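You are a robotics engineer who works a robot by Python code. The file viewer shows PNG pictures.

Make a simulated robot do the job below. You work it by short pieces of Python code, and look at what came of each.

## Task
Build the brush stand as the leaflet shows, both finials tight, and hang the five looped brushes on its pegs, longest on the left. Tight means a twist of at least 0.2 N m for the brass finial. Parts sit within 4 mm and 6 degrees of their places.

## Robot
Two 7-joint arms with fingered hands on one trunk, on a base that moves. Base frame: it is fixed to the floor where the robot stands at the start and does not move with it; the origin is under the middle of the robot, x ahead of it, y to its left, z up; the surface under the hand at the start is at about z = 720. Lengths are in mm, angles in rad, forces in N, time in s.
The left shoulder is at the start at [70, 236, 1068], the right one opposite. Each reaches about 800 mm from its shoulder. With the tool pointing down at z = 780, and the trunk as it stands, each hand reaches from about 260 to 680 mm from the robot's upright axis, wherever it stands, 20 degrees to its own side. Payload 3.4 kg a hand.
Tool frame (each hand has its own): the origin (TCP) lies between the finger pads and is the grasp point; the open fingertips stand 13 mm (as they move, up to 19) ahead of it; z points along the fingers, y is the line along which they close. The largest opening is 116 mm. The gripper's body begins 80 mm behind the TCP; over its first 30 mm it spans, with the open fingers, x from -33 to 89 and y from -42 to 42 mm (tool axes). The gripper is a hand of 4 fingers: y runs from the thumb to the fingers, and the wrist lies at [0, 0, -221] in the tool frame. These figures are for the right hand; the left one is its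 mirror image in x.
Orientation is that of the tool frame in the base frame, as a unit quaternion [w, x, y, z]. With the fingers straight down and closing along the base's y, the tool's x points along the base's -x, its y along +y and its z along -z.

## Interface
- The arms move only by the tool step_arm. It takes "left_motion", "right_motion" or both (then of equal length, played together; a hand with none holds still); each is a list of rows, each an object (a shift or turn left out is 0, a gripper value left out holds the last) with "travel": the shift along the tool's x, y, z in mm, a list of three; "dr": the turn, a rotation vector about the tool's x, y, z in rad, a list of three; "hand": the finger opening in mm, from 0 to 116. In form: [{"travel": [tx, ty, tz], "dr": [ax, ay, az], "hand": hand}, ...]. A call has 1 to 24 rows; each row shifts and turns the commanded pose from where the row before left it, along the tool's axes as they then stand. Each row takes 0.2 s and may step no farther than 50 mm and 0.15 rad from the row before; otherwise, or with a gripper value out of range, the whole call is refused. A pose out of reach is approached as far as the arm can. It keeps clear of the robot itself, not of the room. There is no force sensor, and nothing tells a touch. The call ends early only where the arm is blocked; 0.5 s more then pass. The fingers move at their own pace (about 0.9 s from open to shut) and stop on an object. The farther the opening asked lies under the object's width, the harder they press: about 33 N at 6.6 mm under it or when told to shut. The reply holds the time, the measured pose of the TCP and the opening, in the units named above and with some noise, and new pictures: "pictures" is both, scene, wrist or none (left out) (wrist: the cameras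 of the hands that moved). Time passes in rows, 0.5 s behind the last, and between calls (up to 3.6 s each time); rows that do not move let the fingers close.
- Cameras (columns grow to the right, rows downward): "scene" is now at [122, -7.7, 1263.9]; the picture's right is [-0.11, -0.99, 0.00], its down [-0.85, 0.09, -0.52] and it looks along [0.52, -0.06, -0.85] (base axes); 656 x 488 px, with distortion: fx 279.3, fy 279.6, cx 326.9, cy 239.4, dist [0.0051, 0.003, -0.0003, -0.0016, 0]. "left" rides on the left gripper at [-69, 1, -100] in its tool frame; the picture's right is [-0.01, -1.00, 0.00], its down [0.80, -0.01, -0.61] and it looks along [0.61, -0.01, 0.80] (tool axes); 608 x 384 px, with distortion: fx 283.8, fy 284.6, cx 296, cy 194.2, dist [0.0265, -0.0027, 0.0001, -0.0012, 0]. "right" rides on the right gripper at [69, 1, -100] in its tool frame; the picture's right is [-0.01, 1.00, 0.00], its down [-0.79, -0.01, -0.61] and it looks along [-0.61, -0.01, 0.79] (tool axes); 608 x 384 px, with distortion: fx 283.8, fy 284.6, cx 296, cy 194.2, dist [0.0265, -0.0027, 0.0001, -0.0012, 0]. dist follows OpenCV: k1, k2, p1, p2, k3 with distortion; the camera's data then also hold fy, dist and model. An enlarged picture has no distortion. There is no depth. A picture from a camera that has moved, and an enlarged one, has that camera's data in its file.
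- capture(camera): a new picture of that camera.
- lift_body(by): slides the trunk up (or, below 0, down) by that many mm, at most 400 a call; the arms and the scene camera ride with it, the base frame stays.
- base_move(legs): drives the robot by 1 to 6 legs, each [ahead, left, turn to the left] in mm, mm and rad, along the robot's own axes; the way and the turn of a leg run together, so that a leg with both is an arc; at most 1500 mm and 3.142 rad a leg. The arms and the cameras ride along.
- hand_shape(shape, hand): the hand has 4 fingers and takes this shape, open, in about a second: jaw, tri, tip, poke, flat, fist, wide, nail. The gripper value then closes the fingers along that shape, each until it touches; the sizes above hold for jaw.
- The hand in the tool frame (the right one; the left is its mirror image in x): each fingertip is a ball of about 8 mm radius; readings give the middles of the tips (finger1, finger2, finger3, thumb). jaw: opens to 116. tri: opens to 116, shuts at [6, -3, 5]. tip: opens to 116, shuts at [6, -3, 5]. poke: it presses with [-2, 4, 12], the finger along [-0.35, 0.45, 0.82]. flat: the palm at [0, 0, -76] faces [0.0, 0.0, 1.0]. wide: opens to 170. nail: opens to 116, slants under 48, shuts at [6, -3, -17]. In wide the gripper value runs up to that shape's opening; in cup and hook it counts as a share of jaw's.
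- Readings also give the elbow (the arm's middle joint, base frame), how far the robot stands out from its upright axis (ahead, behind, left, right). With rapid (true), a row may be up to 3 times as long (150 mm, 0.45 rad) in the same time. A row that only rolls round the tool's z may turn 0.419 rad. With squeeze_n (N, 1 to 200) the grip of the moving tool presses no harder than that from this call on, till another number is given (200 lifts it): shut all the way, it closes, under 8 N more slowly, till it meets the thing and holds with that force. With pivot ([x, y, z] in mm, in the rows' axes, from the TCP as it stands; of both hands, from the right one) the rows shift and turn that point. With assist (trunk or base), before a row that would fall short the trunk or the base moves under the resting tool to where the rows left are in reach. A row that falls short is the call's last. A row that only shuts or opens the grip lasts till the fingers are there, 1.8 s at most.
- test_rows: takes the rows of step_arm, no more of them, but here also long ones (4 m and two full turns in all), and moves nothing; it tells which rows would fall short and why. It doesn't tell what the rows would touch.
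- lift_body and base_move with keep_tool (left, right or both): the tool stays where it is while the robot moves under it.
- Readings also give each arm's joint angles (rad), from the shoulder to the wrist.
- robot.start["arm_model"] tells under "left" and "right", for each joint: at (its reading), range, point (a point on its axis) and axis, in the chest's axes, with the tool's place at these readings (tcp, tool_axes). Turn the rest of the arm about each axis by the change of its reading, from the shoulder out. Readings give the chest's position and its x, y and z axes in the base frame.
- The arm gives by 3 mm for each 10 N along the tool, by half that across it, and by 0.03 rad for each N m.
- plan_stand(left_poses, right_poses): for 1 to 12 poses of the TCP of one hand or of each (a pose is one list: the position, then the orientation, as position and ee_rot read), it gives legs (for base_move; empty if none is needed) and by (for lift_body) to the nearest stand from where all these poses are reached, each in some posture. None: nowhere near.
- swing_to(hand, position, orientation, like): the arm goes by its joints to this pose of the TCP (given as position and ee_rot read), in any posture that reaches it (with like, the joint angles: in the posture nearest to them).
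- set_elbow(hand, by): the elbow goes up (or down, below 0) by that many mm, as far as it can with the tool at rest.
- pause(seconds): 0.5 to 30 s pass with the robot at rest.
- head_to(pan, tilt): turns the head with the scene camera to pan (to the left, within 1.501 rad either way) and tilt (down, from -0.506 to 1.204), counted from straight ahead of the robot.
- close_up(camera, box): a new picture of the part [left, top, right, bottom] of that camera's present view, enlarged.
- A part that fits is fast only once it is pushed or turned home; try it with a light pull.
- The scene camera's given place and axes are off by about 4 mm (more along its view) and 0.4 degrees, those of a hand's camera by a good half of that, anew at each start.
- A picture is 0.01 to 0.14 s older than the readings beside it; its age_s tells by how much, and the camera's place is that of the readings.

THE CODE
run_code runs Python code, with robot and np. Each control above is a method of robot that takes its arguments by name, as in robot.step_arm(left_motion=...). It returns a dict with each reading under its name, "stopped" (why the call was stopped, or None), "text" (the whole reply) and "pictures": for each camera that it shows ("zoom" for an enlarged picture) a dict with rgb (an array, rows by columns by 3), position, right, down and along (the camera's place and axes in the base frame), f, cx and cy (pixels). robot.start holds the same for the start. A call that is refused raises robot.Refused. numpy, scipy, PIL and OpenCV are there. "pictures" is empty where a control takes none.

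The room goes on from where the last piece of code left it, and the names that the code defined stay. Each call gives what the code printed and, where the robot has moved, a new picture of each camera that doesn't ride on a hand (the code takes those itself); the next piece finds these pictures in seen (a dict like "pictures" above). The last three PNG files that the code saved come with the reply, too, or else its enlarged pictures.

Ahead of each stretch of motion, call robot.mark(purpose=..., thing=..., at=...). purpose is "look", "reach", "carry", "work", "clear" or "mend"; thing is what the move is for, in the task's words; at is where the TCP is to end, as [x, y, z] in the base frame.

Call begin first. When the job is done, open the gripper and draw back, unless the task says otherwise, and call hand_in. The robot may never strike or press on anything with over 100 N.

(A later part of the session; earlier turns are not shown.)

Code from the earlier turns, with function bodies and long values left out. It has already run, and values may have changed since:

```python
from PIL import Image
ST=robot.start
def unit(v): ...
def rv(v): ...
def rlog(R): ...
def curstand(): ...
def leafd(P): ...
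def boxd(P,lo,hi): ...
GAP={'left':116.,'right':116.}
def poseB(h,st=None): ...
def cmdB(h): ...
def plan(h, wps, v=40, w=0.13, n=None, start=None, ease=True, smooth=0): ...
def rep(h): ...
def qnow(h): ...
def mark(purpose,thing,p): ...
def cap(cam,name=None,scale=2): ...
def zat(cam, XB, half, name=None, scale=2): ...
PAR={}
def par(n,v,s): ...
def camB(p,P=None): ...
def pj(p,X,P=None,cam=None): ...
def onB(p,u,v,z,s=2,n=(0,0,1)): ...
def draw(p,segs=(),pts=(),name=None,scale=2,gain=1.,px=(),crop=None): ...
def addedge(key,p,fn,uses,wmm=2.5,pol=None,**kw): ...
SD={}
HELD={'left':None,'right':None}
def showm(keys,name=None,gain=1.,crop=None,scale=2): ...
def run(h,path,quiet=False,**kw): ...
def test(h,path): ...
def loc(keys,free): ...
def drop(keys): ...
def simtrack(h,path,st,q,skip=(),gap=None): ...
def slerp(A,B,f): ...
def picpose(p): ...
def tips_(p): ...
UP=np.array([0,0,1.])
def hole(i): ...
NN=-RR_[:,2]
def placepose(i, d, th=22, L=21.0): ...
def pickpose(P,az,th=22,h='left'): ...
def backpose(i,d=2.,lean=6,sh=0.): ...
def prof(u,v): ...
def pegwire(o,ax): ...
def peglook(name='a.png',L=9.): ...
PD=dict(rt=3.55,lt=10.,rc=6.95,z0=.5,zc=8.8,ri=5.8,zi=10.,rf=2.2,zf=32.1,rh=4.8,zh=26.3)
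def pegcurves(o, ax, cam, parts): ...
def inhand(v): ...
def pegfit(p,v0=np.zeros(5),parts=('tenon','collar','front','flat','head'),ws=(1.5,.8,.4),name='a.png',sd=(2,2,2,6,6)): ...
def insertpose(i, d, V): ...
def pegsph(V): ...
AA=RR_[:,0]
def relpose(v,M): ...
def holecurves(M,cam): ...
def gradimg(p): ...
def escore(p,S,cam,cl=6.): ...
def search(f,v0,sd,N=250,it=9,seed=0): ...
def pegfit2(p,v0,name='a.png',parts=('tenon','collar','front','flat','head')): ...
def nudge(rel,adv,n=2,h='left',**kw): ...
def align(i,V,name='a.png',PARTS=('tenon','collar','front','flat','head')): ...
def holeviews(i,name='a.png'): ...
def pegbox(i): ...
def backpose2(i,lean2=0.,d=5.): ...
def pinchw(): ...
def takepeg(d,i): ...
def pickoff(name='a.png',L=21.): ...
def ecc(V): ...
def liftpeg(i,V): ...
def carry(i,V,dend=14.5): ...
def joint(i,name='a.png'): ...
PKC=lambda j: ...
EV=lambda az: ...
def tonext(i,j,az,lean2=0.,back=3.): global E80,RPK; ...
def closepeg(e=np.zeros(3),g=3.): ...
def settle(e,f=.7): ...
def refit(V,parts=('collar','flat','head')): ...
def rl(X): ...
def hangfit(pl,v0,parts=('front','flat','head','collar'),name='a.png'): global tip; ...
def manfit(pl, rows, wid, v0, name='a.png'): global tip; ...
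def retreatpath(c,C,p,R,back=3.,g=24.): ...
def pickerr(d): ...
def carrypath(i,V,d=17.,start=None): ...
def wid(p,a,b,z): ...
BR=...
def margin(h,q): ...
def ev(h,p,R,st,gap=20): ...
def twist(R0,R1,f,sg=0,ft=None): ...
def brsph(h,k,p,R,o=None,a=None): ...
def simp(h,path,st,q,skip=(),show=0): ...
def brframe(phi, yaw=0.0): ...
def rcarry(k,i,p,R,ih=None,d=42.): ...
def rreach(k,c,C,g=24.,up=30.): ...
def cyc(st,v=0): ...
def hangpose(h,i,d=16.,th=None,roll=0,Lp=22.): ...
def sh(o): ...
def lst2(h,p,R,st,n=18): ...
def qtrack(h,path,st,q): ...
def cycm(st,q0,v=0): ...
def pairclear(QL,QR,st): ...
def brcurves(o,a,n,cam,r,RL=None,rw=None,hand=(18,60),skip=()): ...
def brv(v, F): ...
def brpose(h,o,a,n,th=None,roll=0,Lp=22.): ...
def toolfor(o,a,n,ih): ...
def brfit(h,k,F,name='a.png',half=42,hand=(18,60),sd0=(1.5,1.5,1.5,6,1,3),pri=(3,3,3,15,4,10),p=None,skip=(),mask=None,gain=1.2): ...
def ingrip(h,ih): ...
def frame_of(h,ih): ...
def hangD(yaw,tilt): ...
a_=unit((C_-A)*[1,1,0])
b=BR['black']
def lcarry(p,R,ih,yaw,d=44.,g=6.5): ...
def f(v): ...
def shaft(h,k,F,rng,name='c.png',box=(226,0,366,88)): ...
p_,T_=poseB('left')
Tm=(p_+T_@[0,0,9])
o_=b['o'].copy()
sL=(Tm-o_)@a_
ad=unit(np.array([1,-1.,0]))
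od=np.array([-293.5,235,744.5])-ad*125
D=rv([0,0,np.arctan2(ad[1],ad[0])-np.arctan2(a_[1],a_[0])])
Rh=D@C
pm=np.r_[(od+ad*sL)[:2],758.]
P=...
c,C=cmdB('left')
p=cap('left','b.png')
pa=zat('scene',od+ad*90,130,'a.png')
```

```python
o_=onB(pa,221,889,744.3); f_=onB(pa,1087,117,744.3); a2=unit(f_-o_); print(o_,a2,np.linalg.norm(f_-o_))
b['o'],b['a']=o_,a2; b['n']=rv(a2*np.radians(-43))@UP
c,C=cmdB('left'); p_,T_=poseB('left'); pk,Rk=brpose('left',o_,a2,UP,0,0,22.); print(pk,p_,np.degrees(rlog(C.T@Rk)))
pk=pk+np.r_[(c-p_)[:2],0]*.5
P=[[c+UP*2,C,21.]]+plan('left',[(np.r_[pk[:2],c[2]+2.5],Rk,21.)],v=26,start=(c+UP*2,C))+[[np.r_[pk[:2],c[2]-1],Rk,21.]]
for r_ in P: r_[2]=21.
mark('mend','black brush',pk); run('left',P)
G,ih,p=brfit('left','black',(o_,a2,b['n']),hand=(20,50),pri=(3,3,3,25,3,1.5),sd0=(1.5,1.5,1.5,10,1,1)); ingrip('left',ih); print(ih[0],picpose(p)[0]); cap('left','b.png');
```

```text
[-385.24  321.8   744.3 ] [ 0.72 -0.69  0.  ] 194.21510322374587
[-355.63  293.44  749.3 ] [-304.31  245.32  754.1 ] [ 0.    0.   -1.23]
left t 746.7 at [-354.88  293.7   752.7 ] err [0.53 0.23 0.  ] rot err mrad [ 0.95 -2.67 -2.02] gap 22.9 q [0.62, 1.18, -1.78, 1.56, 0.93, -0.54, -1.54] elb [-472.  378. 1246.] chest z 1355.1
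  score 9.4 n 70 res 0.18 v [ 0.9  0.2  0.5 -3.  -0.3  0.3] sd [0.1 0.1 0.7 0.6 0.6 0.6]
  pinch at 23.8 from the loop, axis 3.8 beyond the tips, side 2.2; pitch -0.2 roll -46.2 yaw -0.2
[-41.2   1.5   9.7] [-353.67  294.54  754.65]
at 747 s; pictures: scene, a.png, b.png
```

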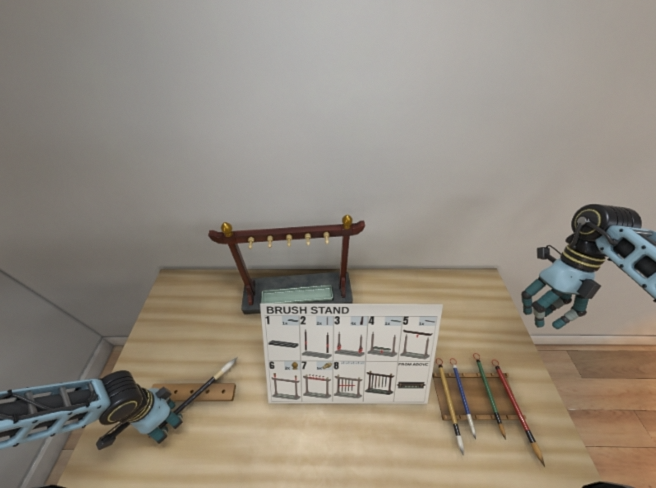

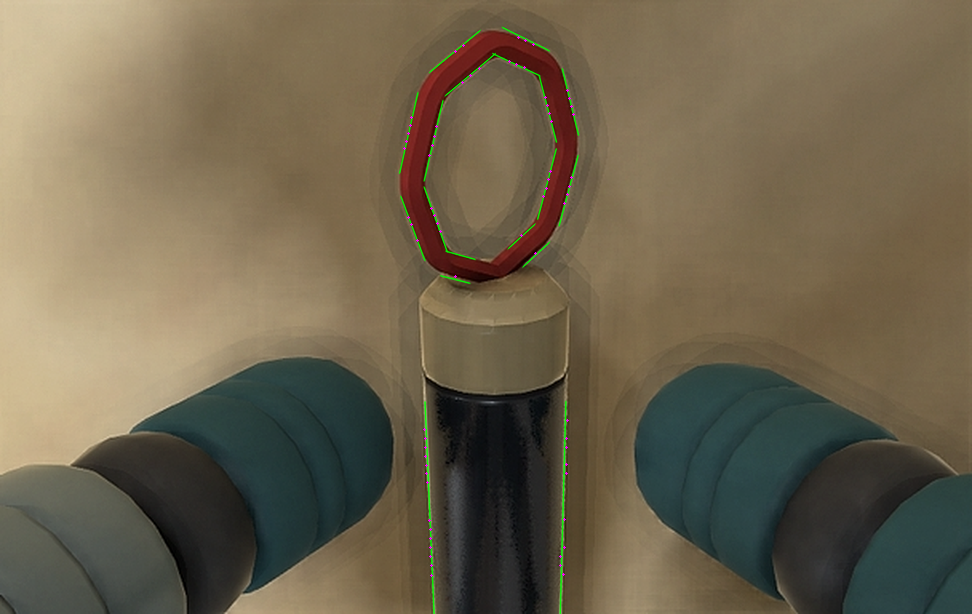

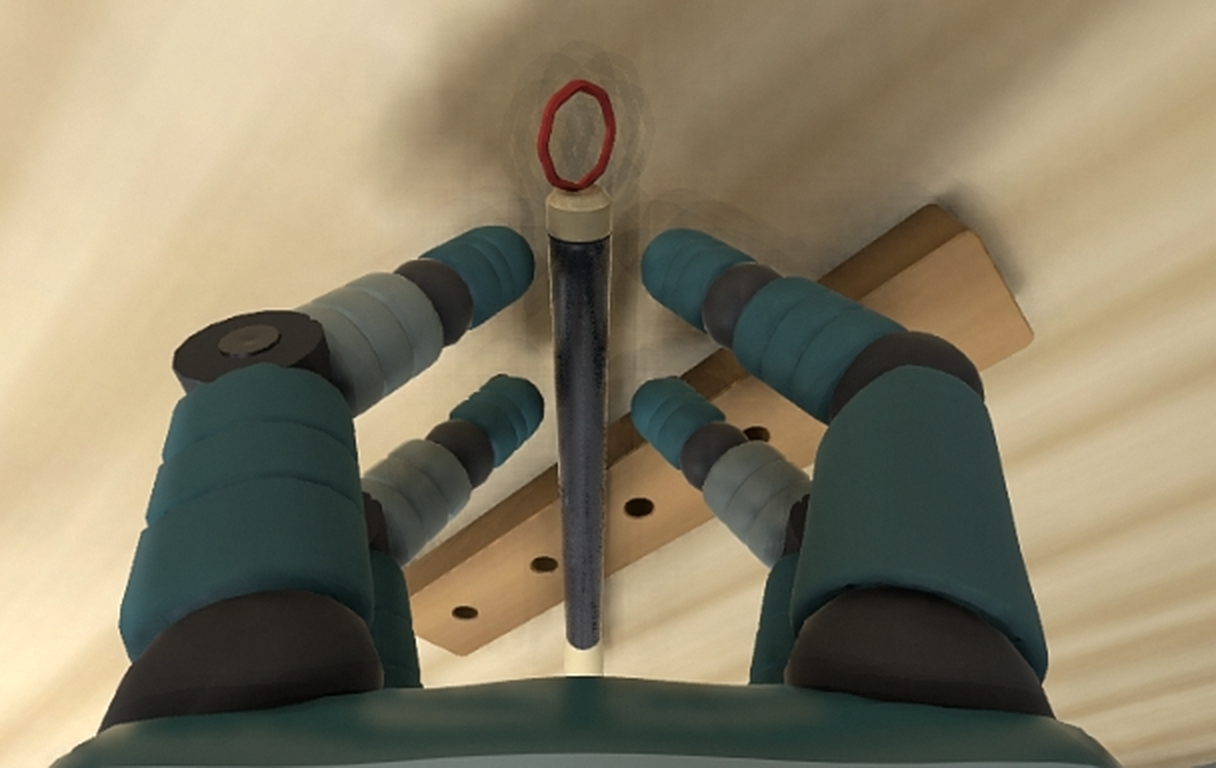

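```python
c,C=cmdB('left'); d=C[:,1]*1.5-UP*5.-C[:,0]*.5
run('left',[[c+d*.6,C,21.],[c+d,C,18.]])
G,ih,p=brfit('left','black',G,hand=(34,50),pri=(3,3,3,25,3,1.5),sd0=(1.5,1.5,1.5,3,1,1)); ingrip('left',ih); print(ih[0],picpose(p)[0],ST['left_fingertips'])
```

```text
left t 747.7 at [-356.2   293.56  747.8 ] err [0.6  0.83 0.1 ] rot err mrad [ 0.95 -2.67 -2.02] gap 19.1 q [0.61, 1.16, -1.78, 1.54, 0.92, -0.52, -1.53] elb [-472.  376. 1238.] chest z 1355.1
  score 9.3 n 54 res 0.09 v [-0.7  0.7 -0.8  1.1  0.5 -0.4] sd [0.1 0.1 0.6 0.6 0.6 0.5]
  pinch at 22.2 from the loop, axis -1.0 beyond the tips, side 0.1; pitch 0.4 roll -45.1 yaw -0.3
[-39.58  -0.58   4.67] [-356.97  294.85  748.83] [[-18.5, 12.6, 2.6], [19.2, 13.2, 3.1], [18.7, -14.2, 2.8], [-19.3, -15.9, 3.6]]
at 748 s; pictures: scene, a.png
```

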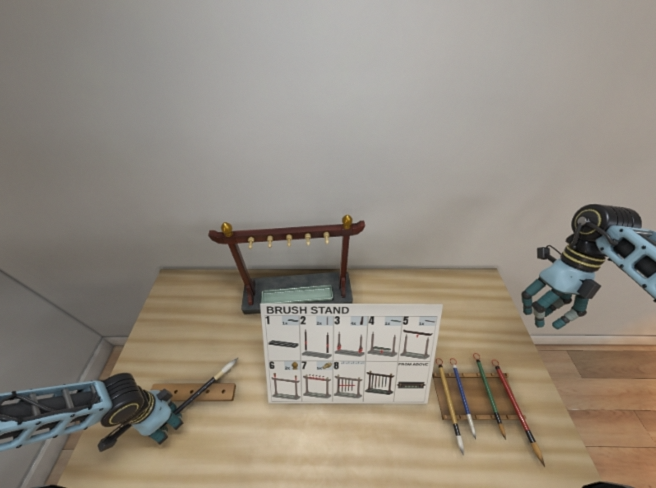

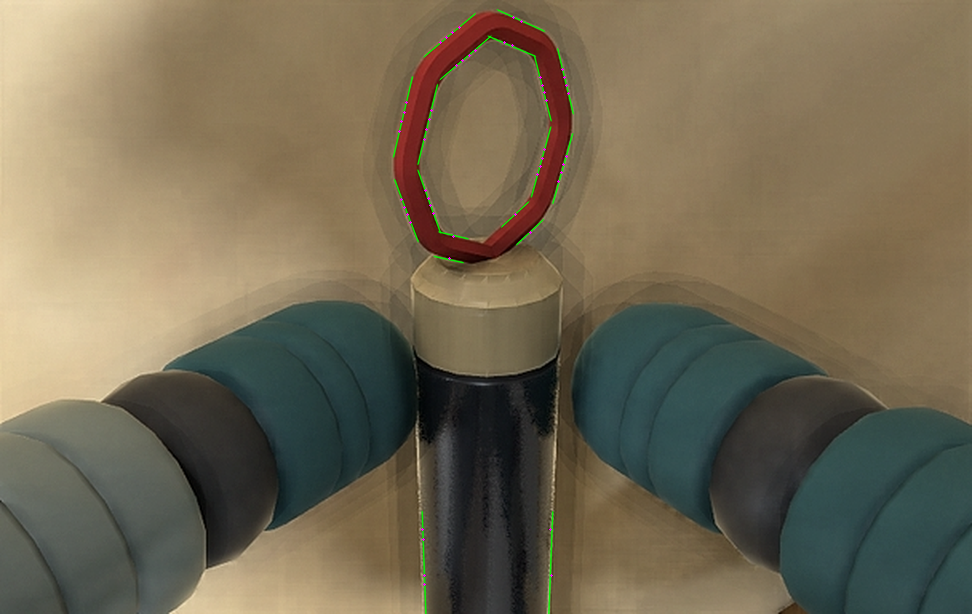

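```python
c,C=cmdB('left'); run('left',[[c,C,5.]]*5,squeeze_n=20); print(ST['left_fingertips'])
G,ih,p=brfit('left','black',G,hand=(38,50),pri=(3,3,3,25,3,2),sd0=(1.5,1.5,1.5,3,1,1)); ingrip('left',ih); print(ih[0]); cap('left','b.png');
```

```text
left t 749.3 at [-356.2   293.56  747.8 ] err [0.6  0.83 0.1 ] rot err mrad [ 0.95 -2.67 -2.02] gap 12.4 q [0.61, 1.16, -1.78, 1.54, 0.92, -0.52, -1.52] elb [-472.  376. 1238.] chest z 1355.1
[[-18.5, 11.2, 4.0], [19.7, 11.4, 4.4], [18.7, -11.3, 4.5], [-19.4, -10.4, 3.4]]
  score 8.8 n 53 res 0.08 v [-0.1  0.   1.7  0.5  0.3 -0.5] sd [0.1 0.1 0.6 0.6 0.6 0.6]
  pinch at 22.3 from the loop, axis -2.4 beyond the tips, side 0.2; pitch 0.9 roll -44.6 yaw -0.2
[-39.65  -0.54   2.99]
at 749 s; pictures: scene, a.png, b.png
```

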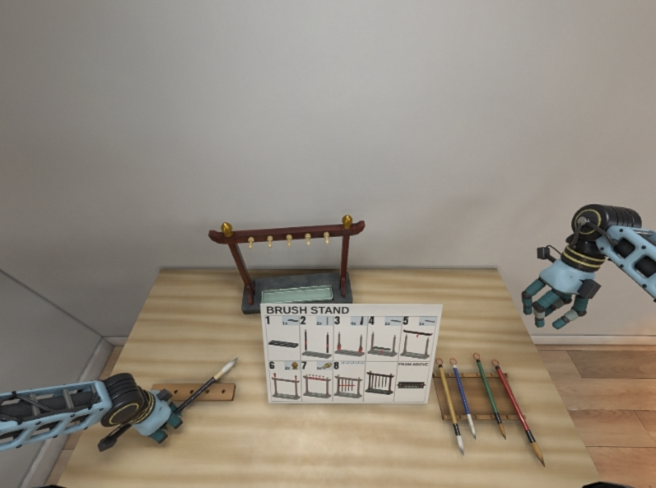

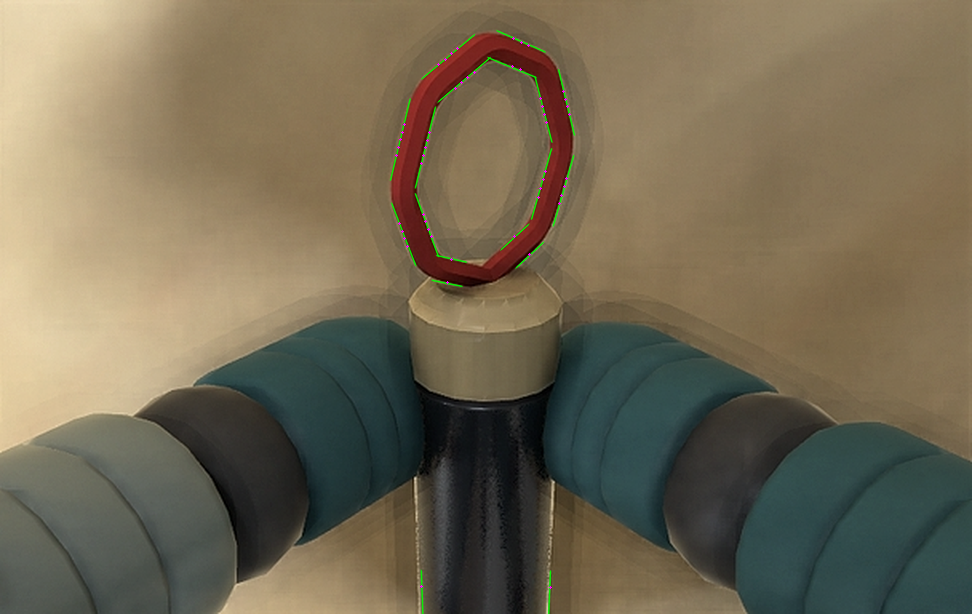

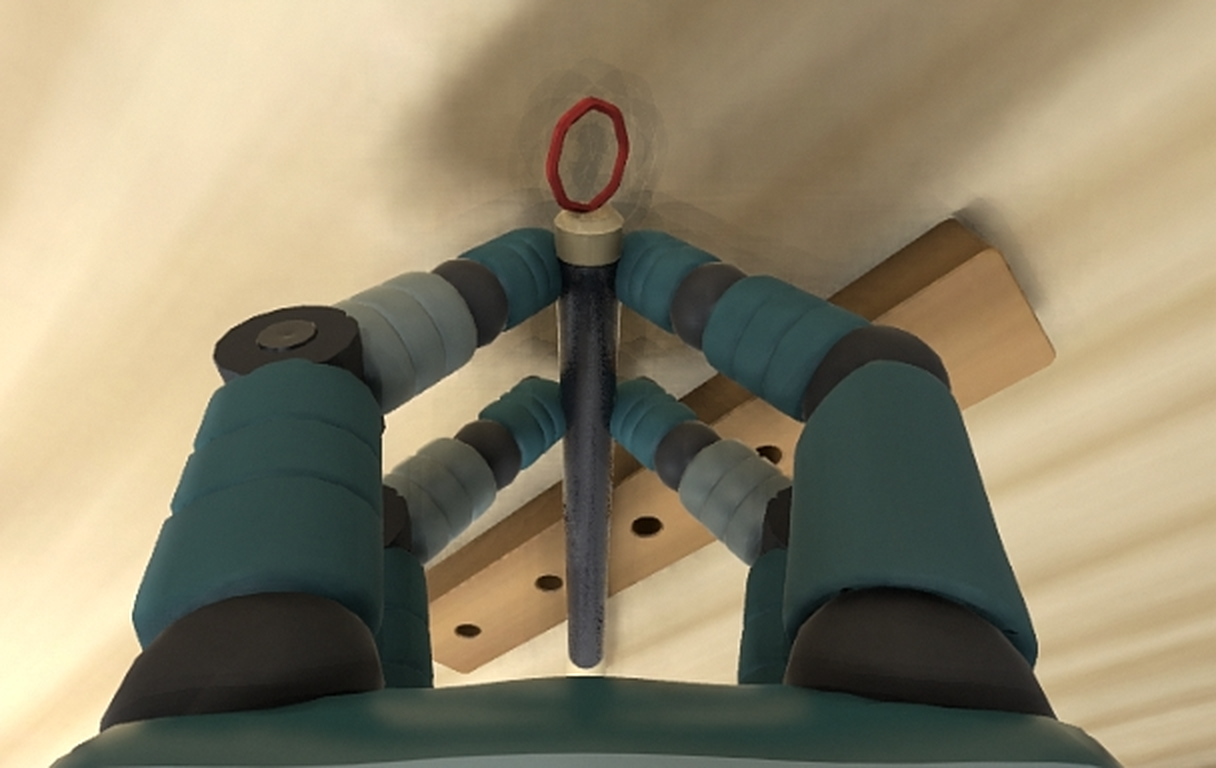

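```python
IHb=ih; BR['black']['L']=240; c,C=cmdB('left'); HELD['left']=np.c_[ih[0]+np.outer(np.r_[0,np.linspace(18,238,12)],ih[1][:,0]),np.r_[10,np.full(12,7.5)]]
def lcarry(p,R,ih,yaw,d=44.,g=5.):
    D=rv([0,0,-np.radians(yaw)]); ph,Rh=toolfor(hole(0)-NN*d,D@-UP,D@-NN,ih)
    return [[p+UP*6,R,g]]+plan('left',[(p+[8,2,38],R,g),(np.array([-240,305,865.]),twist(R,Rh,.33,1,.22),g),(np.array([-140,265,970.]),twist(R,Rh,.78,1,.65),g),(ph-NN*30+[0,65,8],Rh,g),(ph-NN*9+[0,10,0],Rh,g),(ph,Rh,g)],v=34,w=.11,smooth=2,start=(p+UP*6,R))
P=lcarry(c,C,ih,-10,43.); ok,mj,w,Q=simtrack('left',P,curstand(),qnow('left'),('table',),gap=12); print(len(P),ok,mj,w,Q[-1],np.abs(np.diff(Q,axis=0)).max())
print([ ((p_+R_@HELD['left'][-1,:3]).round().tolist(),(R_.T@-UP).round(1).tolist()) for p_,R_,g in P[::4]])
assert ok and w['leaf'][0]>15 and test('left',P)
mark('carry','black brush',P[-1][0]); run('left',P[:11])
G,ih,p=brfit('left','black',frame_of('left',ih),hand=(38,50),pri=(3,3,3,25,3,3),sd0=(1.5,1.5,1.5,3,1,1)); ingrip('left',ih); print(ih[0],ST['left_fingertips']); cap('left','b.png');
```

```text
35 False 0.0 {'base': (34, 'held', 34), 'brLF': (24, 'held', 32), 'tray': (20, 'held', 34), 'rail3': (29, 'hand', 34), 'rail4': (19, 'hand', 34), 'peg1': (27, 'hand', 34), 'peg0': (1, 'held', 34), 'holder': (3, 'held', 0)} [-0.34  0.22 -0.05  1.59 -1.44  0.46 -3.  ] 0.47635110641928935
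[([-213.0, 157.0, 747.0], [0.0, 0.0, 1.0]), ([-201.0, 135.0, 833.0], [-0.1, 0.1, 1.0]), ([-212.0, 116.0, 907.0], [-0.3, 0.3, 0.9]), ([-241.0, 101.0, 920.0], [-0.2, 0.6, 0.8]), ([-261.0, 100.0, 905.0], [0.1, 0.8, 0.6]), ([-258.0, 120.0, 880.0], [0.4, 0.8, 0.4]), ([-220.0, 131.0, 837.0], [0.7, 0.7, 0.3]), ([-153.0, 140.0, 802.0], [0.9, 0.3, 0.1]), ([-76.0, 130.0, 795.0], [1.0, -0.0, 0.0])]
Traceback (most recent call last):
  File "code460", line 7, in <module>
    assert ok and w['leaf'][0]>15 and test('left',P)
           ^^^^^^^^^^^^^^^^^^^^^^^^^^^^^^^^^^^^^^^^^
AssertionError
at 749 s; pictures: none, as the robot has not moved
```

```python
def lc(v,yaw,d=43.,g=5.,p=c,R=C):
    D=rv([0,0,-np.radians(yaw)]); ph,Rh=toolfor(hole(0)-NN*d,D@-UP,D@-NN,ih)
    R1=twist(R,Rh,v[6],1,v[7]); R2=twist(R,Rh,v[8],1,v[9]); R1=rv([0,0,v[10]])@R1; R2=rv([0,0,v[11]])@R2
    return [[p+UP*6,R,g]]+plan('left',[(p+[8,2,38],R,g),(v[:3],R1,g),(v[3:6],R2,g),(ph-NN*30+[0,55,8],Rh,g),(ph-NN*9+[0,8,0],Rh,g),(ph,Rh,g)],v=34,w=.11,smooth=2,start=(p+UP*6,R))
st=curstand(); q0=qnow('left')
def score(v,yaw):
    P=lc(v,yaw); m,Q=qtrack('left',P,st,q0); Q=np.array(Q); X=np.array([p_+HELD['left'][[6,9,12],:3]@R_.T for p_,R_,g in P[3:]]).reshape(-1,3)
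    lf=min(leafd(X).min()-7,X[:,2].min()-745,boxd(X,np.array([-70,125,718.]),np.array([10,185,815.])).min()+15)
    return min(m,.35)+min(np.abs(Q[:,5]).min(),.45)-.012*len(P)-1.5*max(0,np.abs(np.diff(Q,axis=0)).max()-.18)-.03*max(0,32-lf)
v0=np.array([-240,305,865,-140,265,970,.33,.22,.78,.65,0,0])
for yaw in (-20,-14):
    v,s=search(lambda v:score(v,yaw),v0,[25,25,25,20,25,20,.1,.1,.1,.1,.15,.15],N=48,it=6); P=lc(v,yaw); print(yaw,v.round(2),s); Q=simp('left',P,st,q0,('table',),5); VV=v if yaw==-20 else VV; VV2=v
```

```text
-20 [-225.48  302.45  869.22 -172.62  271.14  940.99    0.17    0.15    0.78    0.79    0.04   -0.02] 0.20616866582701532
left 33 ok True margin 0.59 maxstep 0.17 {'tray': (20, 'held', 32), 'rail4': (22, 'hand', 32), 'peg0': (1, 'held', 32), 'holder': (3, 'held', 0)} end [ 0.63  0.87 -1.54  1.53 -1.45 -0.83 -2.18]
[[ 0.62  1.17 -1.78  1.56  0.93 -0.54 -1.53]
 [ 0.83  1.36 -1.71  1.74  1.06 -0.57 -1.97]
 [ 0.8   1.41 -1.68  1.88  0.42 -0.51 -1.86]
 [ 0.65  1.43 -1.65  1.92 -0.44 -0.52 -1.57]
 [ 0.56  1.41 -1.65  1.81 -1.23 -0.59 -1.32]
 [ 0.57  1.32 -1.64  1.69 -1.62 -0.73 -1.44]
 [ 0.6   1.   -1.56  1.6  -1.52 -0.87 -2.09]]
-14 [-219.28  299.48  871.63 -146.36  256.97  966.39    0.19    0.2     0.74    0.73    0.09    0.15] 0.14746080586229793
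left 33 ok True margin 0.58 maxstep 0.18 {'leaf': (24, 'held', 12), 'tray': (20, 'held', 32), 'rail4': (21, 'hand', 32), 'peg0': (1, 'held', 32), 'holder': (3, 'held', 0)} end [ 0.65  0.89 -1.55  1.49 -1.62 -0.77 -2.  ]
[[ 0.62  1.17 -1.78  1.56  0.93 -0.54 -1.53]
 [ 0.82  1.35 -1.72  1.74  1.04 -0.55 -1.98]
 [ 0.82  1.42 -1.68  1.87  0.53 -0.47 -1.97]
 [ 0.68  1.44 -1.61  1.93 -0.35 -0.47 -1.65]
 [ 0.6   1.43 -1.57  1.86 -1.18 -0.5  -1.35]
 [ 0.59  1.27 -1.58  1.75 -1.47 -0.7  -1.6 ]
 [ 0.63  1.02 -1.57  1.55 -1.68 -0.82 -1.92]]
at 749 s; pictures: none, as the robot has not moved
```

```python
P=lc(VV,-16); ok,mj,w,Q=simtrack('left',P,st,q0,('table',),gap=12); print(len(P),ok,mj,w,np.abs(np.array(Q)[:,5]).min())
assert ok and mj>.3 and w.get('leaf',(99,))[0]>25 and test('left',P)
mark('carry','black brush',P[-1][0]); run('left',P[:12])
G,ih2,p=brfit('left','black',frame_of('left',ih),hand=(38,50),pri=(3,3,3,25,3,3),sd0=(1.5,1.5,1.5,3,1,1)); ingrip('left',ih2); print(ih2[0],ST['left_fingertips']); cap('left','b.png');
```

```text
34 True 0.61 {'leaf': (32, 'held', 12), 'base': (34, 'held', 33), 'brLF': (26, 'held', 31), 'tray': (20, 'held', 33), 'rail3': (31, 'hand', 33), 'rail4': (20, 'hand', 33), 'peg1': (26, 'hand', 33), 'peg0': (1, 'held', 33), 'holder': (3, 'held', 0)} 0.4498910133564979
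every row is in reach
left t 752.3 at [-209.19  293.34  889.3 ] err [ 1.9  -0.58  0.54] rot err mrad [-4.91 -4.42  2.82] gap 12.4 q [0.73, 1.44, -1.63, 1.89, 0.32, -0.46, -1.86] elb [-500.  402. 1304.] chest z 1355.1
  score 9.1 n 49 res 0.09 v [-0.9  1.1  1.2  0.5  0.2 -0.4] sd [0.3 0.2 0.6 0.7 0.7 0.6]
  pinch at 22.3 from the loop, axis -2.1 beyond the tips, side 0.2; pitch 1.5 roll -44.2 yaw -0.2
[-39.62  -0.54   3.17] [[-18.5, 11.2, 4.0], [19.7, 11.4, 4.4], [18.7, -11.3, 4.5], [-19.4, -10.4, 3.4]]
at 752 s; pictures: scene, a.png, b.png
```

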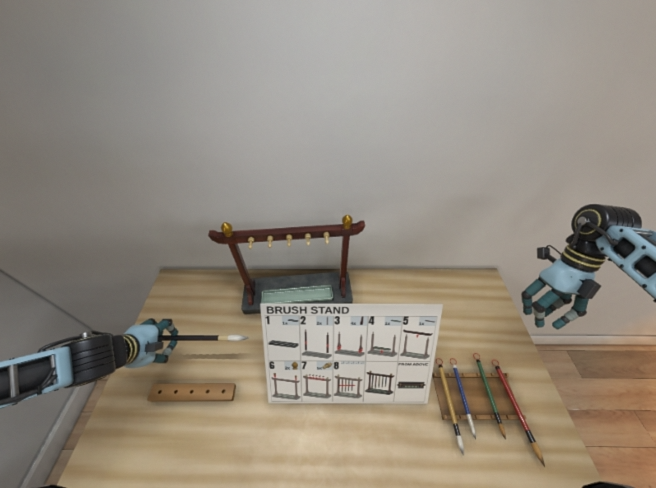

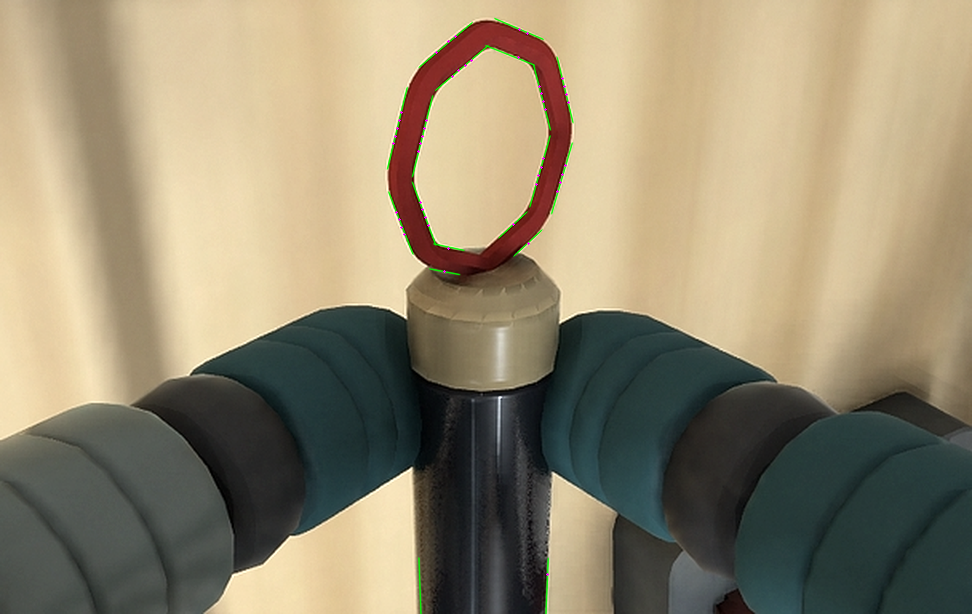

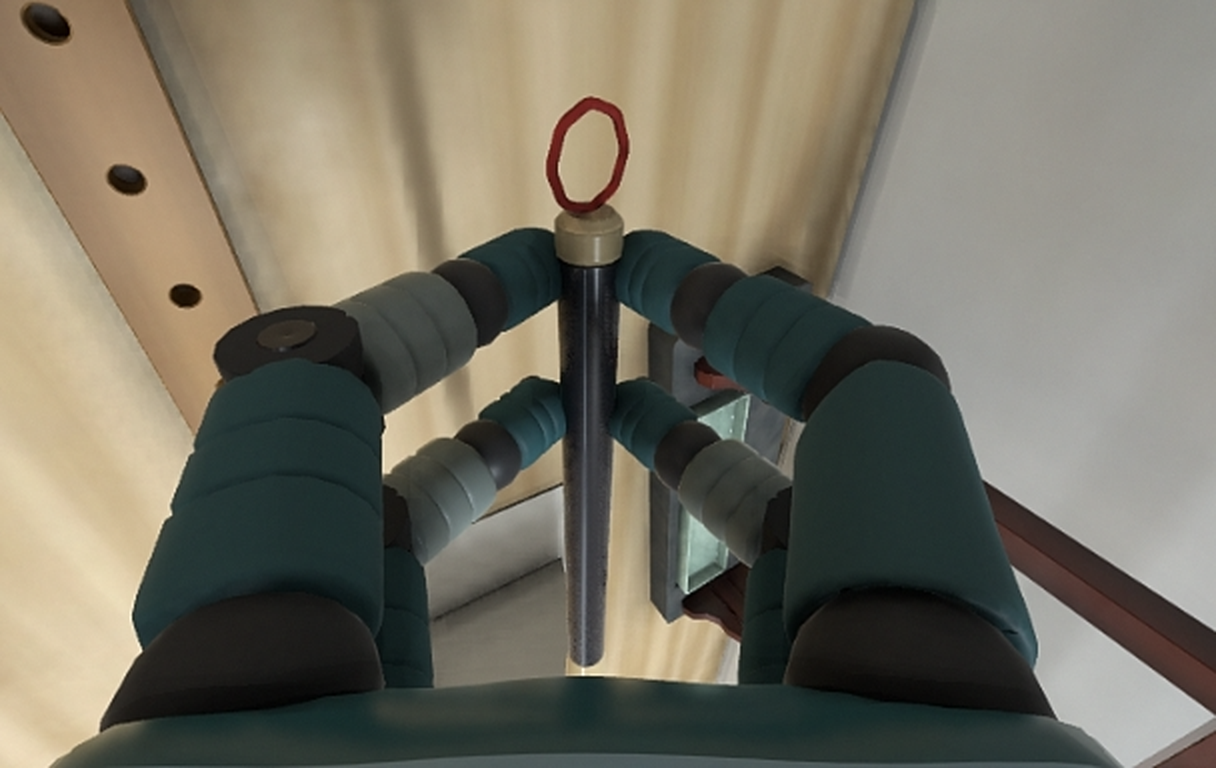

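```python
run('left',P[12:])
def pegshape(o,ax,cam):
    # the peg as seen from the front: flat, outline of the head, rims of the collar
    w=cam-o; u=unit(w-ax*(w@ax)); v=np.cross(ax,u); S=[]
    def arc(r,z,a0,a1,n): t=np.radians(np.linspace(a0,a1,n+1)); X=o+ax*z+r*(np.outer(np.cos(t),u)+np.outer(np.sin(t),v)); return list(zip(X[:-1],X[1:]))
    S+=arc(PD['rf'],PD['zf'],-180,180,10)+arc(PD['rc'],PD['z0'],-80,80,8)+arc(PD['rc'],PD['zc'],-50,50,5)+arc(PD['ri'],PD['zi'],-50,50,5)
    c_=o+ax*PD['zh']; d=unit(cam-c_); e1=unit(np.cross(d,v)); t=np.radians(np.linspace(-35,35,4))
    for sg in (-1,1): X=c_+PD['rh']*(np.outer(np.cos(t),v*sg)+np.outer(np.sin(t),e1)); S+=list(zip(X[:-1],X[1:]))
    k=PD['rc']; S+=[(o+ax*1+v*k*sg,o+ax*7+v*k*sg) for sg in (-1,1)]
    return S
PO={}
def hangfit(h,k,i,ih,name='a.png',half=36,hand=(38,50),skip=(),gain=1.4):
    F=frame_of(h,ih); M=hole(i); p=zat(h,(F[0]+M-NN*18)/2-UP*4,half); cam=camB(p)
    G,ih2,_=brfit(h,k,F,'x.png',hand=hand,pri=(3,3,3,25,3,4),sd0=(1.2,1.2,1.2,3,1,2),p=p,skip=skip)
    v,s=max((search(lambda v:escore(p,pegshape(M+v,-NN,cam[0]),cam,10.),PO.get(i,np.zeros(3)),[1.5,1.5,1.5],N=200,it=8,seed=j) for j in range(2)),key=lambda x:x[1]); par('pg',v,[2,2,2])
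    for w in (.6,.4): n=addedge('pg',p,lambda P:pegshape(M+P['pg'],-NN,cam[0]),['pg'],w,thr=2,step=4); res=loc(['pg'],['pg'])
    draw(p,pegshape(M+PAR['pg'],-NN,cam[0])+brcurves(*G,cam[0],BR[k]['r'],hand=hand),name=name,scale=2,gain=gain); drop(['pg']); PO[i]=PAR['pg'].copy()
    d=G[0]-M-PO[i]; rel=np.array([d@AA,d[2],-d@NN]); print('  peg',PO[i].round(1),SD['pg'].round(1),round(s,1),'| loop right/up/out',rel.round(2),'loop yaw',np.degrees(np.arcsin(G[2]@AA)).round(1),'tilt (tip out, tip right)',np.degrees(np.arcsin([-G[1]@NN,G[1]@AA])).round(1)); return rel,ih2
rel,ih=hangfit('left','black',0,ih2); ingrip('left',ih)
```

```text
left t 757.6 at [-56.83  93.21 989.8 ] err [1.11 2.37 0.79] rot err mrad [-6.29  0.07 -2.81] gap 11.7 q [0.6, 0.9, -1.48, 1.51, -1.6, -0.77, -2.05] elb [-429.  329. 1197.] chest z 1354.1
  score 7.0 n 45 res 0.13 v [-1.  -0.1  0.2 -0.7 -0.8 -0.2] sd [0.6 0.3 0.2 0.6 2.  0.7]
  peg [1.4 0.3 0.5] [0.6 0.2 0.1] 8.0 | loop right/up/out [-2.26  0.52 43.86] loop yaw 16.2 tilt (tip out, tip right) [-0.4 -0.2]
  pinch at 22.5 from the loop, axis -1.8 beyond the tips, side -0.6; pitch 1.2 roll -44.9 yaw 0.2
at 758 s; pictures: scene, x.png, a.png
```

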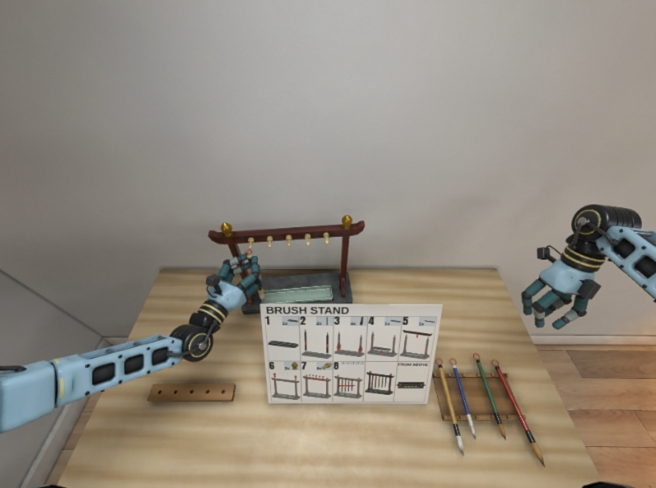

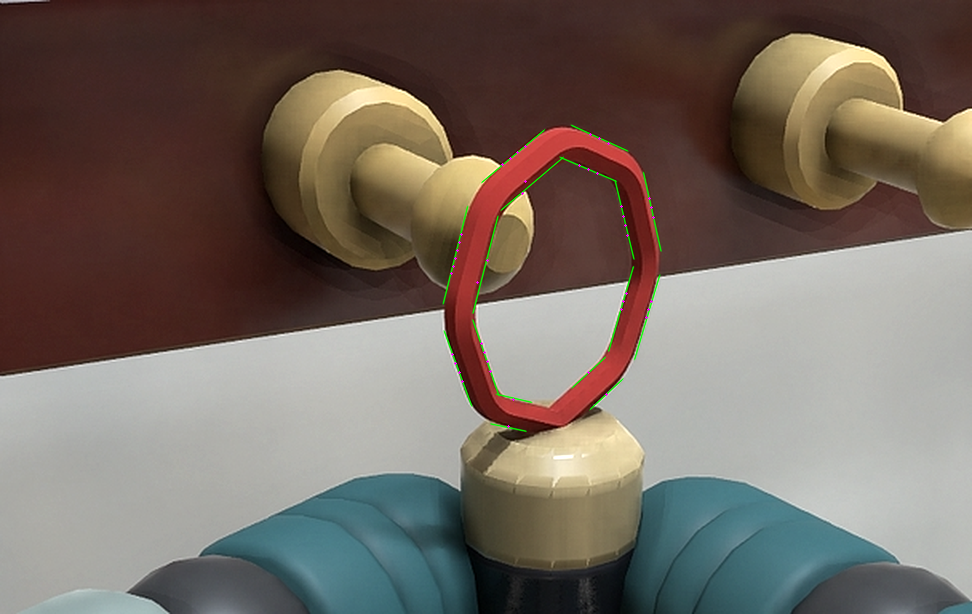

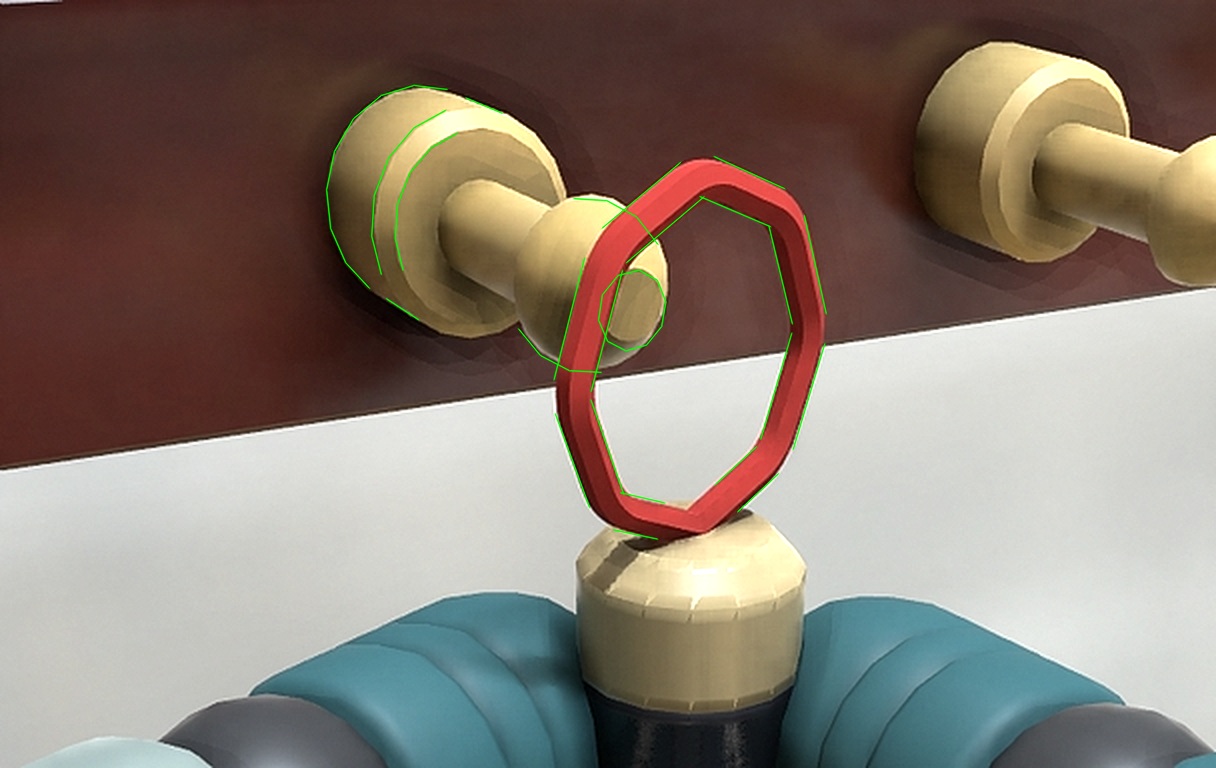

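```python
def hang2(h,k,i,ih,other='scene',name='a.png',half=36,half2=30,hand=(38,50),skip=(),skip2=(),hand2=None):
    F=frame_of(h,ih); M=hole(i); p=zat(h,(F[0]+M-NN*18)/2-UP*4,half); cam=camB(p); r=BR[k]['r']
    G,ih2,_=brfit(h,k,F,None,hand=hand,pri=(3,3,3,25,3,4),sd0=(1.2,1.2,1.2,3,1,2),p=p,skip=skip)
    v,s=max((search(lambda v:escore(p,pegshape(M+v,-NN,cam[0]),cam,10.),PO.get(i,np.zeros(3)),[1.5,1.5,1.5],N=200,it=8,seed=j) for j in range(2)),key=lambda x:x[1])
    par('pg',np.zeros(3),[2.5,2.5,2.5]); PAR['pg']=v.copy(); par('rl',np.r_[G[0]-M-v,0,0,0],[4,4,4,10,3,4]); keys=['pg','l1']; free=['pg','rl']; F0_=(M,G[1],G[2])
    def lf(P,key,c,hd,sk): return brcurves(*brv(P['rl']+np.r_[P[key],0,0,0],F0_),c,r,hand=hd,skip=sk)
    if other:
        q=zat(other,(F[0]+M-NN*18)/2,half2); c2=camB(q); e1,e2=c2[1][:,0],c2[1][:,1]
        x,s2=max((search(lambda x:escore(q,pegshape(M+e1*x[0]+e2*x[1],-NN,c2[0]),c2,14.),[0,0],[2,2],N=160,it=7,seed=j) for j in range(2)),key=lambda x:x[1]); par('pg2',np.zeros(3),[2.5,2.5,2.5]); PAR['pg2']=e1*x[0]+e2*x[1]; keys+=['pg2','l2']; free+=['pg2']
    for w,w2 in ((.6,1.),(.5,.7),(.4,.5)):
        addedge('pg',p,lambda P:pegshape(M+P['pg'],-NN,cam[0]),['pg'],w,thr=2,step=4); addedge('l1',p,lambda P:lf(P,'pg',cam[0],hand,skip),['pg','rl'],w,thr=2,step=5)
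        if other: addedge('pg2',q,lambda P:pegshape(M+P['pg2'],-NN,c2[0]),['pg2'],w2,thr=2,step=3); addedge('l2',q,lambda P:lf(P,'pg2',c2[0],hand2,skip2),['pg2','rl'],w2,thr=2,step=3)
        loc(keys,free)
    ims=[showm(['pg','l1'],None,1.4,scale=1.6)]
    if other:
        u=pj(q,(F[0]+M-NN*18)/2)[0]; sc=3. if other=='scene' else 2.4; im=showm(['pg2','l2'],None,1.5,scale=sc); Hh=ims[0].shape[0]; x0=int(np.clip(u[0]*sc-400,0,im.shape[1]-800)); y0=int(np.clip(u[1]*sc-Hh/2,0,im.shape[0]-Hh)); ims.append(im[y0:y0+Hh,x0:x0+800])
    Image.fromarray(np.hstack(ims)).save(name); drop(keys); PO[i]=PAR['pg'].copy(); d=PAR['rl'][:3]; rel=np.array([d@AA,d[2],-d@NN]); G=brv(PAR['rl'],F0_)
    print('  peg',PO[i].round(1),'| loop right/up/out',rel.round(2),'sd',SD['rl'][[1,2,0]].round(2),'loop yaw',np.degrees(np.arcsin(G[2]@AA)).round(1),'tilt (tip out, tip right)',np.degrees(np.arcsin([-G[1]@NN,G[1]@AA])).round(1)); return rel,ih2
rel,ih=hang2('left','black',0,ih)
```

```text
score 7.0 n 51 res 0.12 v [-0.9  0.9  0.  -0.2 -0.4 -0. ] sd [0.6 0.3 0.2 0.6 1.9 0.7]
  peg [1.8 0.1 0.4] | loop right/up/out [-2.58  0.61 44.43] sd [0.07 0.08 0.15] loop yaw 16.5 tilt (tip out, tip right) [-0.3 -0.3]
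at 758 s; pictures: a.png
```

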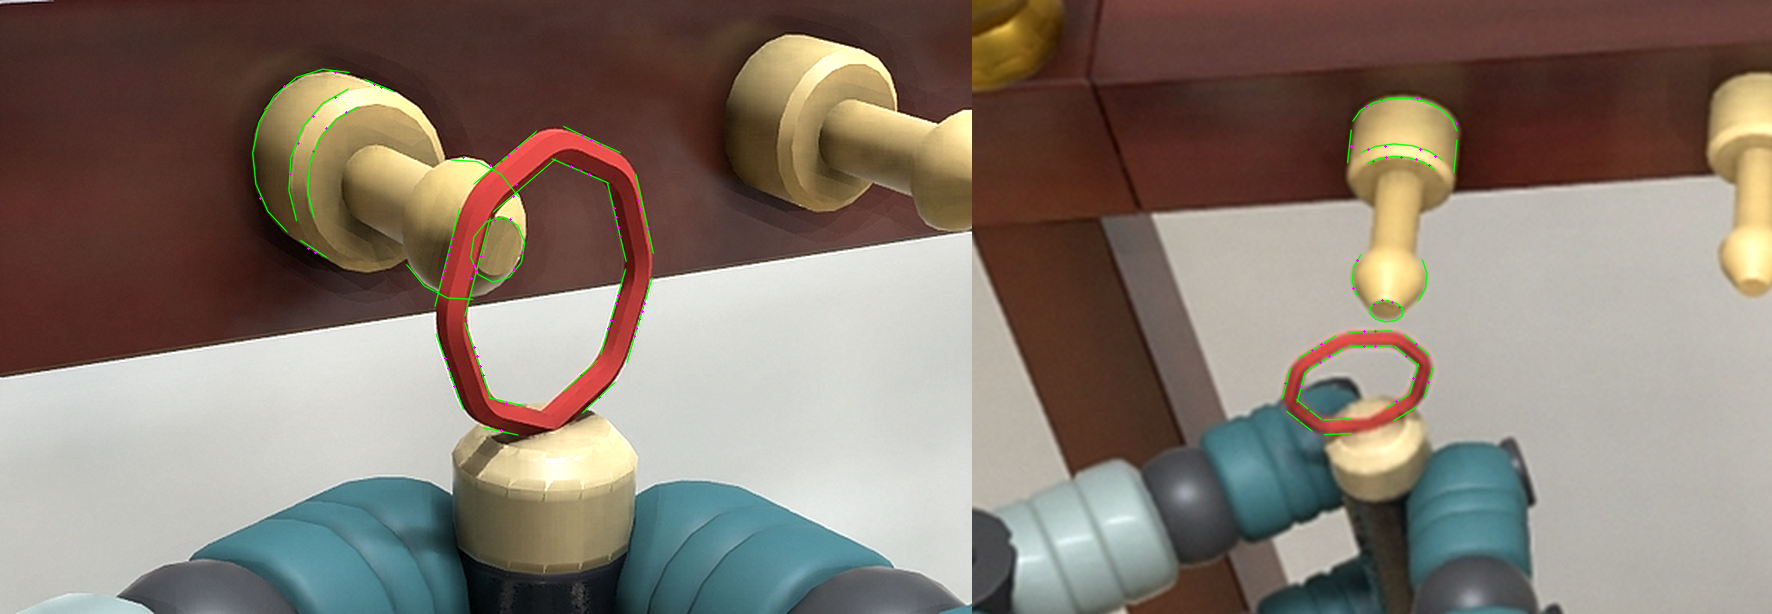

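```python
def thread(h,rel,out,up=0.,f=.9,n=None):
    c,C=cmdB(h); adv=rel[2]-out; d=(-AA*rel[0]+UP*(up-rel[1]))*f; n=n or max(2,int(np.ceil(abs(adv)/6)))
    run(h,[[c+d*min(1,(k+1)/max(n-1,1))+NN*adv*(k+1)/n,C,GAP[h]] for k in range(n)])
thread('left',rel,32.,.3); rel,ih=hang2('left','black',0,ih)
```

```text
left t 758.8 at [-44.12  90.9  990.2 ] err [1.22 1.19 1.47] rot err mrad [-5.91  1.41  0.19] gap 11.7 q [0.64, 0.87, -1.52, 1.48, -1.58, -0.76, -2.04] elb [-426.  327. 1198.] chest z 1353.0
  score 7.0 n 44 res 0.21 v [-1.8  0.9  0.3 -0.1 -0.1 -0. ] sd [0.6 0.3 0.2 0.7 2.  0.7]
  peg [ 2.9 -1.3  0.5] | loop right/up/out [-0.35  1.   33.17] sd [0.07 0.08 0.15] loop yaw 16.3 tilt (tip out, tip right) [-0.2  0.2]
at 759 s; pictures: scene, a.png
```

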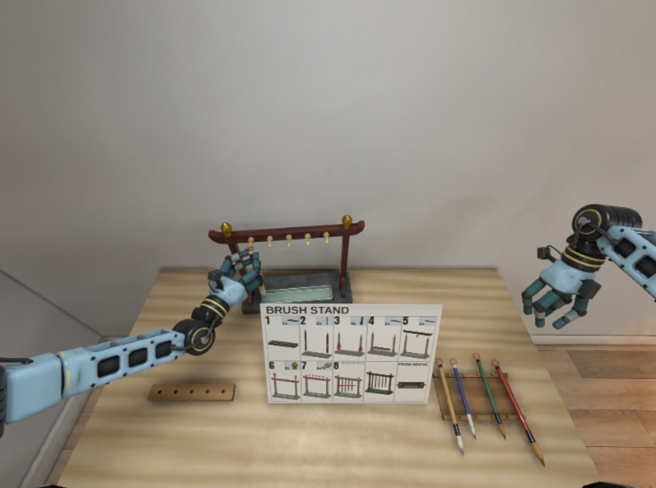

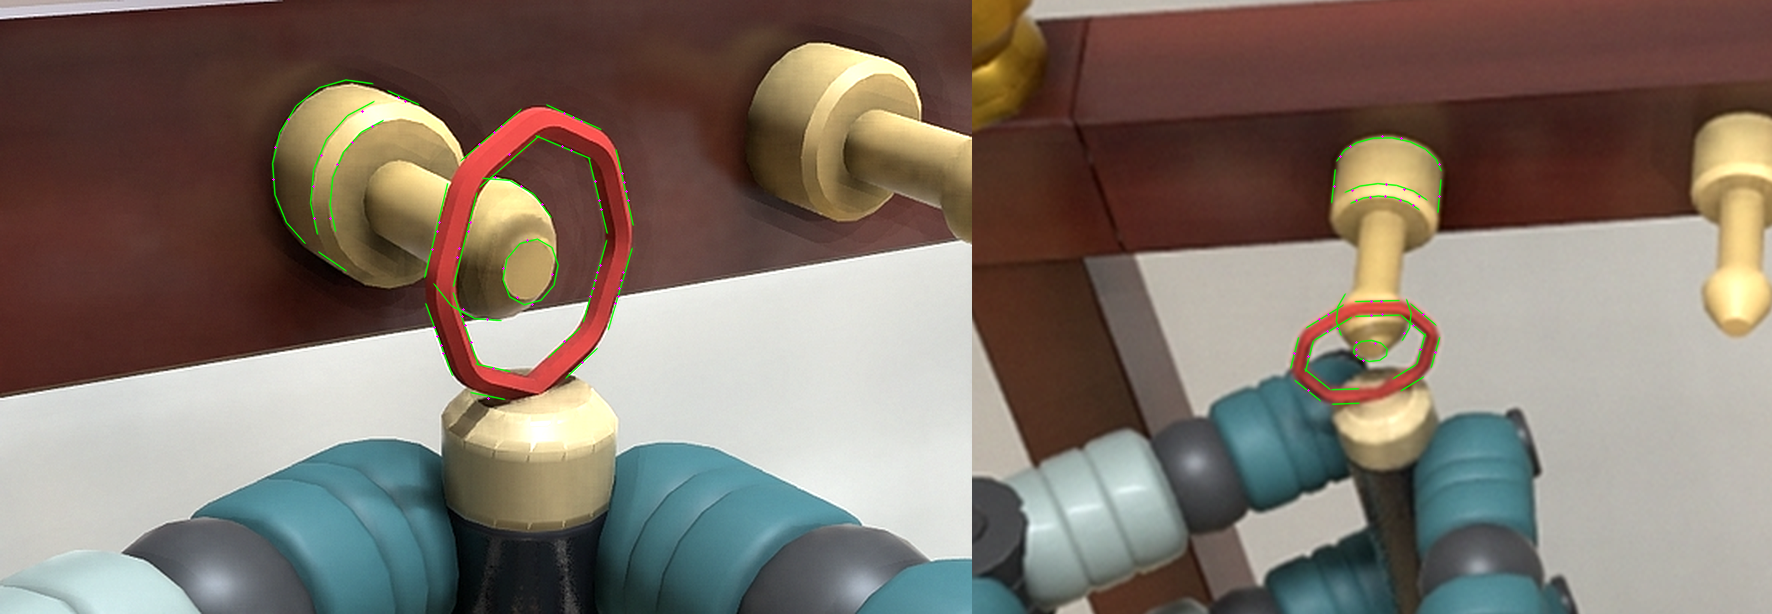

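```python
thread('left',rel,17.,0.,.8); rel,ih=hang2('left','black',0,ih)
```

```text
left t 759.7 at [-28.81  93.22 989.1 ] err [0.41 2.24 1.17] rot err mrad [-6.68 -1.27 -5.82] gap 11.7 q [0.67, 0.84, -1.51, 1.41, -1.6, -0.74, -1.99] elb [-415.  326. 1196.] chest z 1353.0
  score 5.6 n 36 res 0.15 v [ 0.5 -0.2  1.6  0.4 -0.4 -0.6] sd [0.7 0.3 0.2 0.8 2.1 1.1]
  peg [ 3.4 -1.3  1.7] | loop right/up/out [-0.3   0.3  17.11] sd [0.07 0.08 0.15] loop yaw 16.1 tilt (tip out, tip right) [-0.3 -0.6]
at 760 s; pictures: scene, a.png
```

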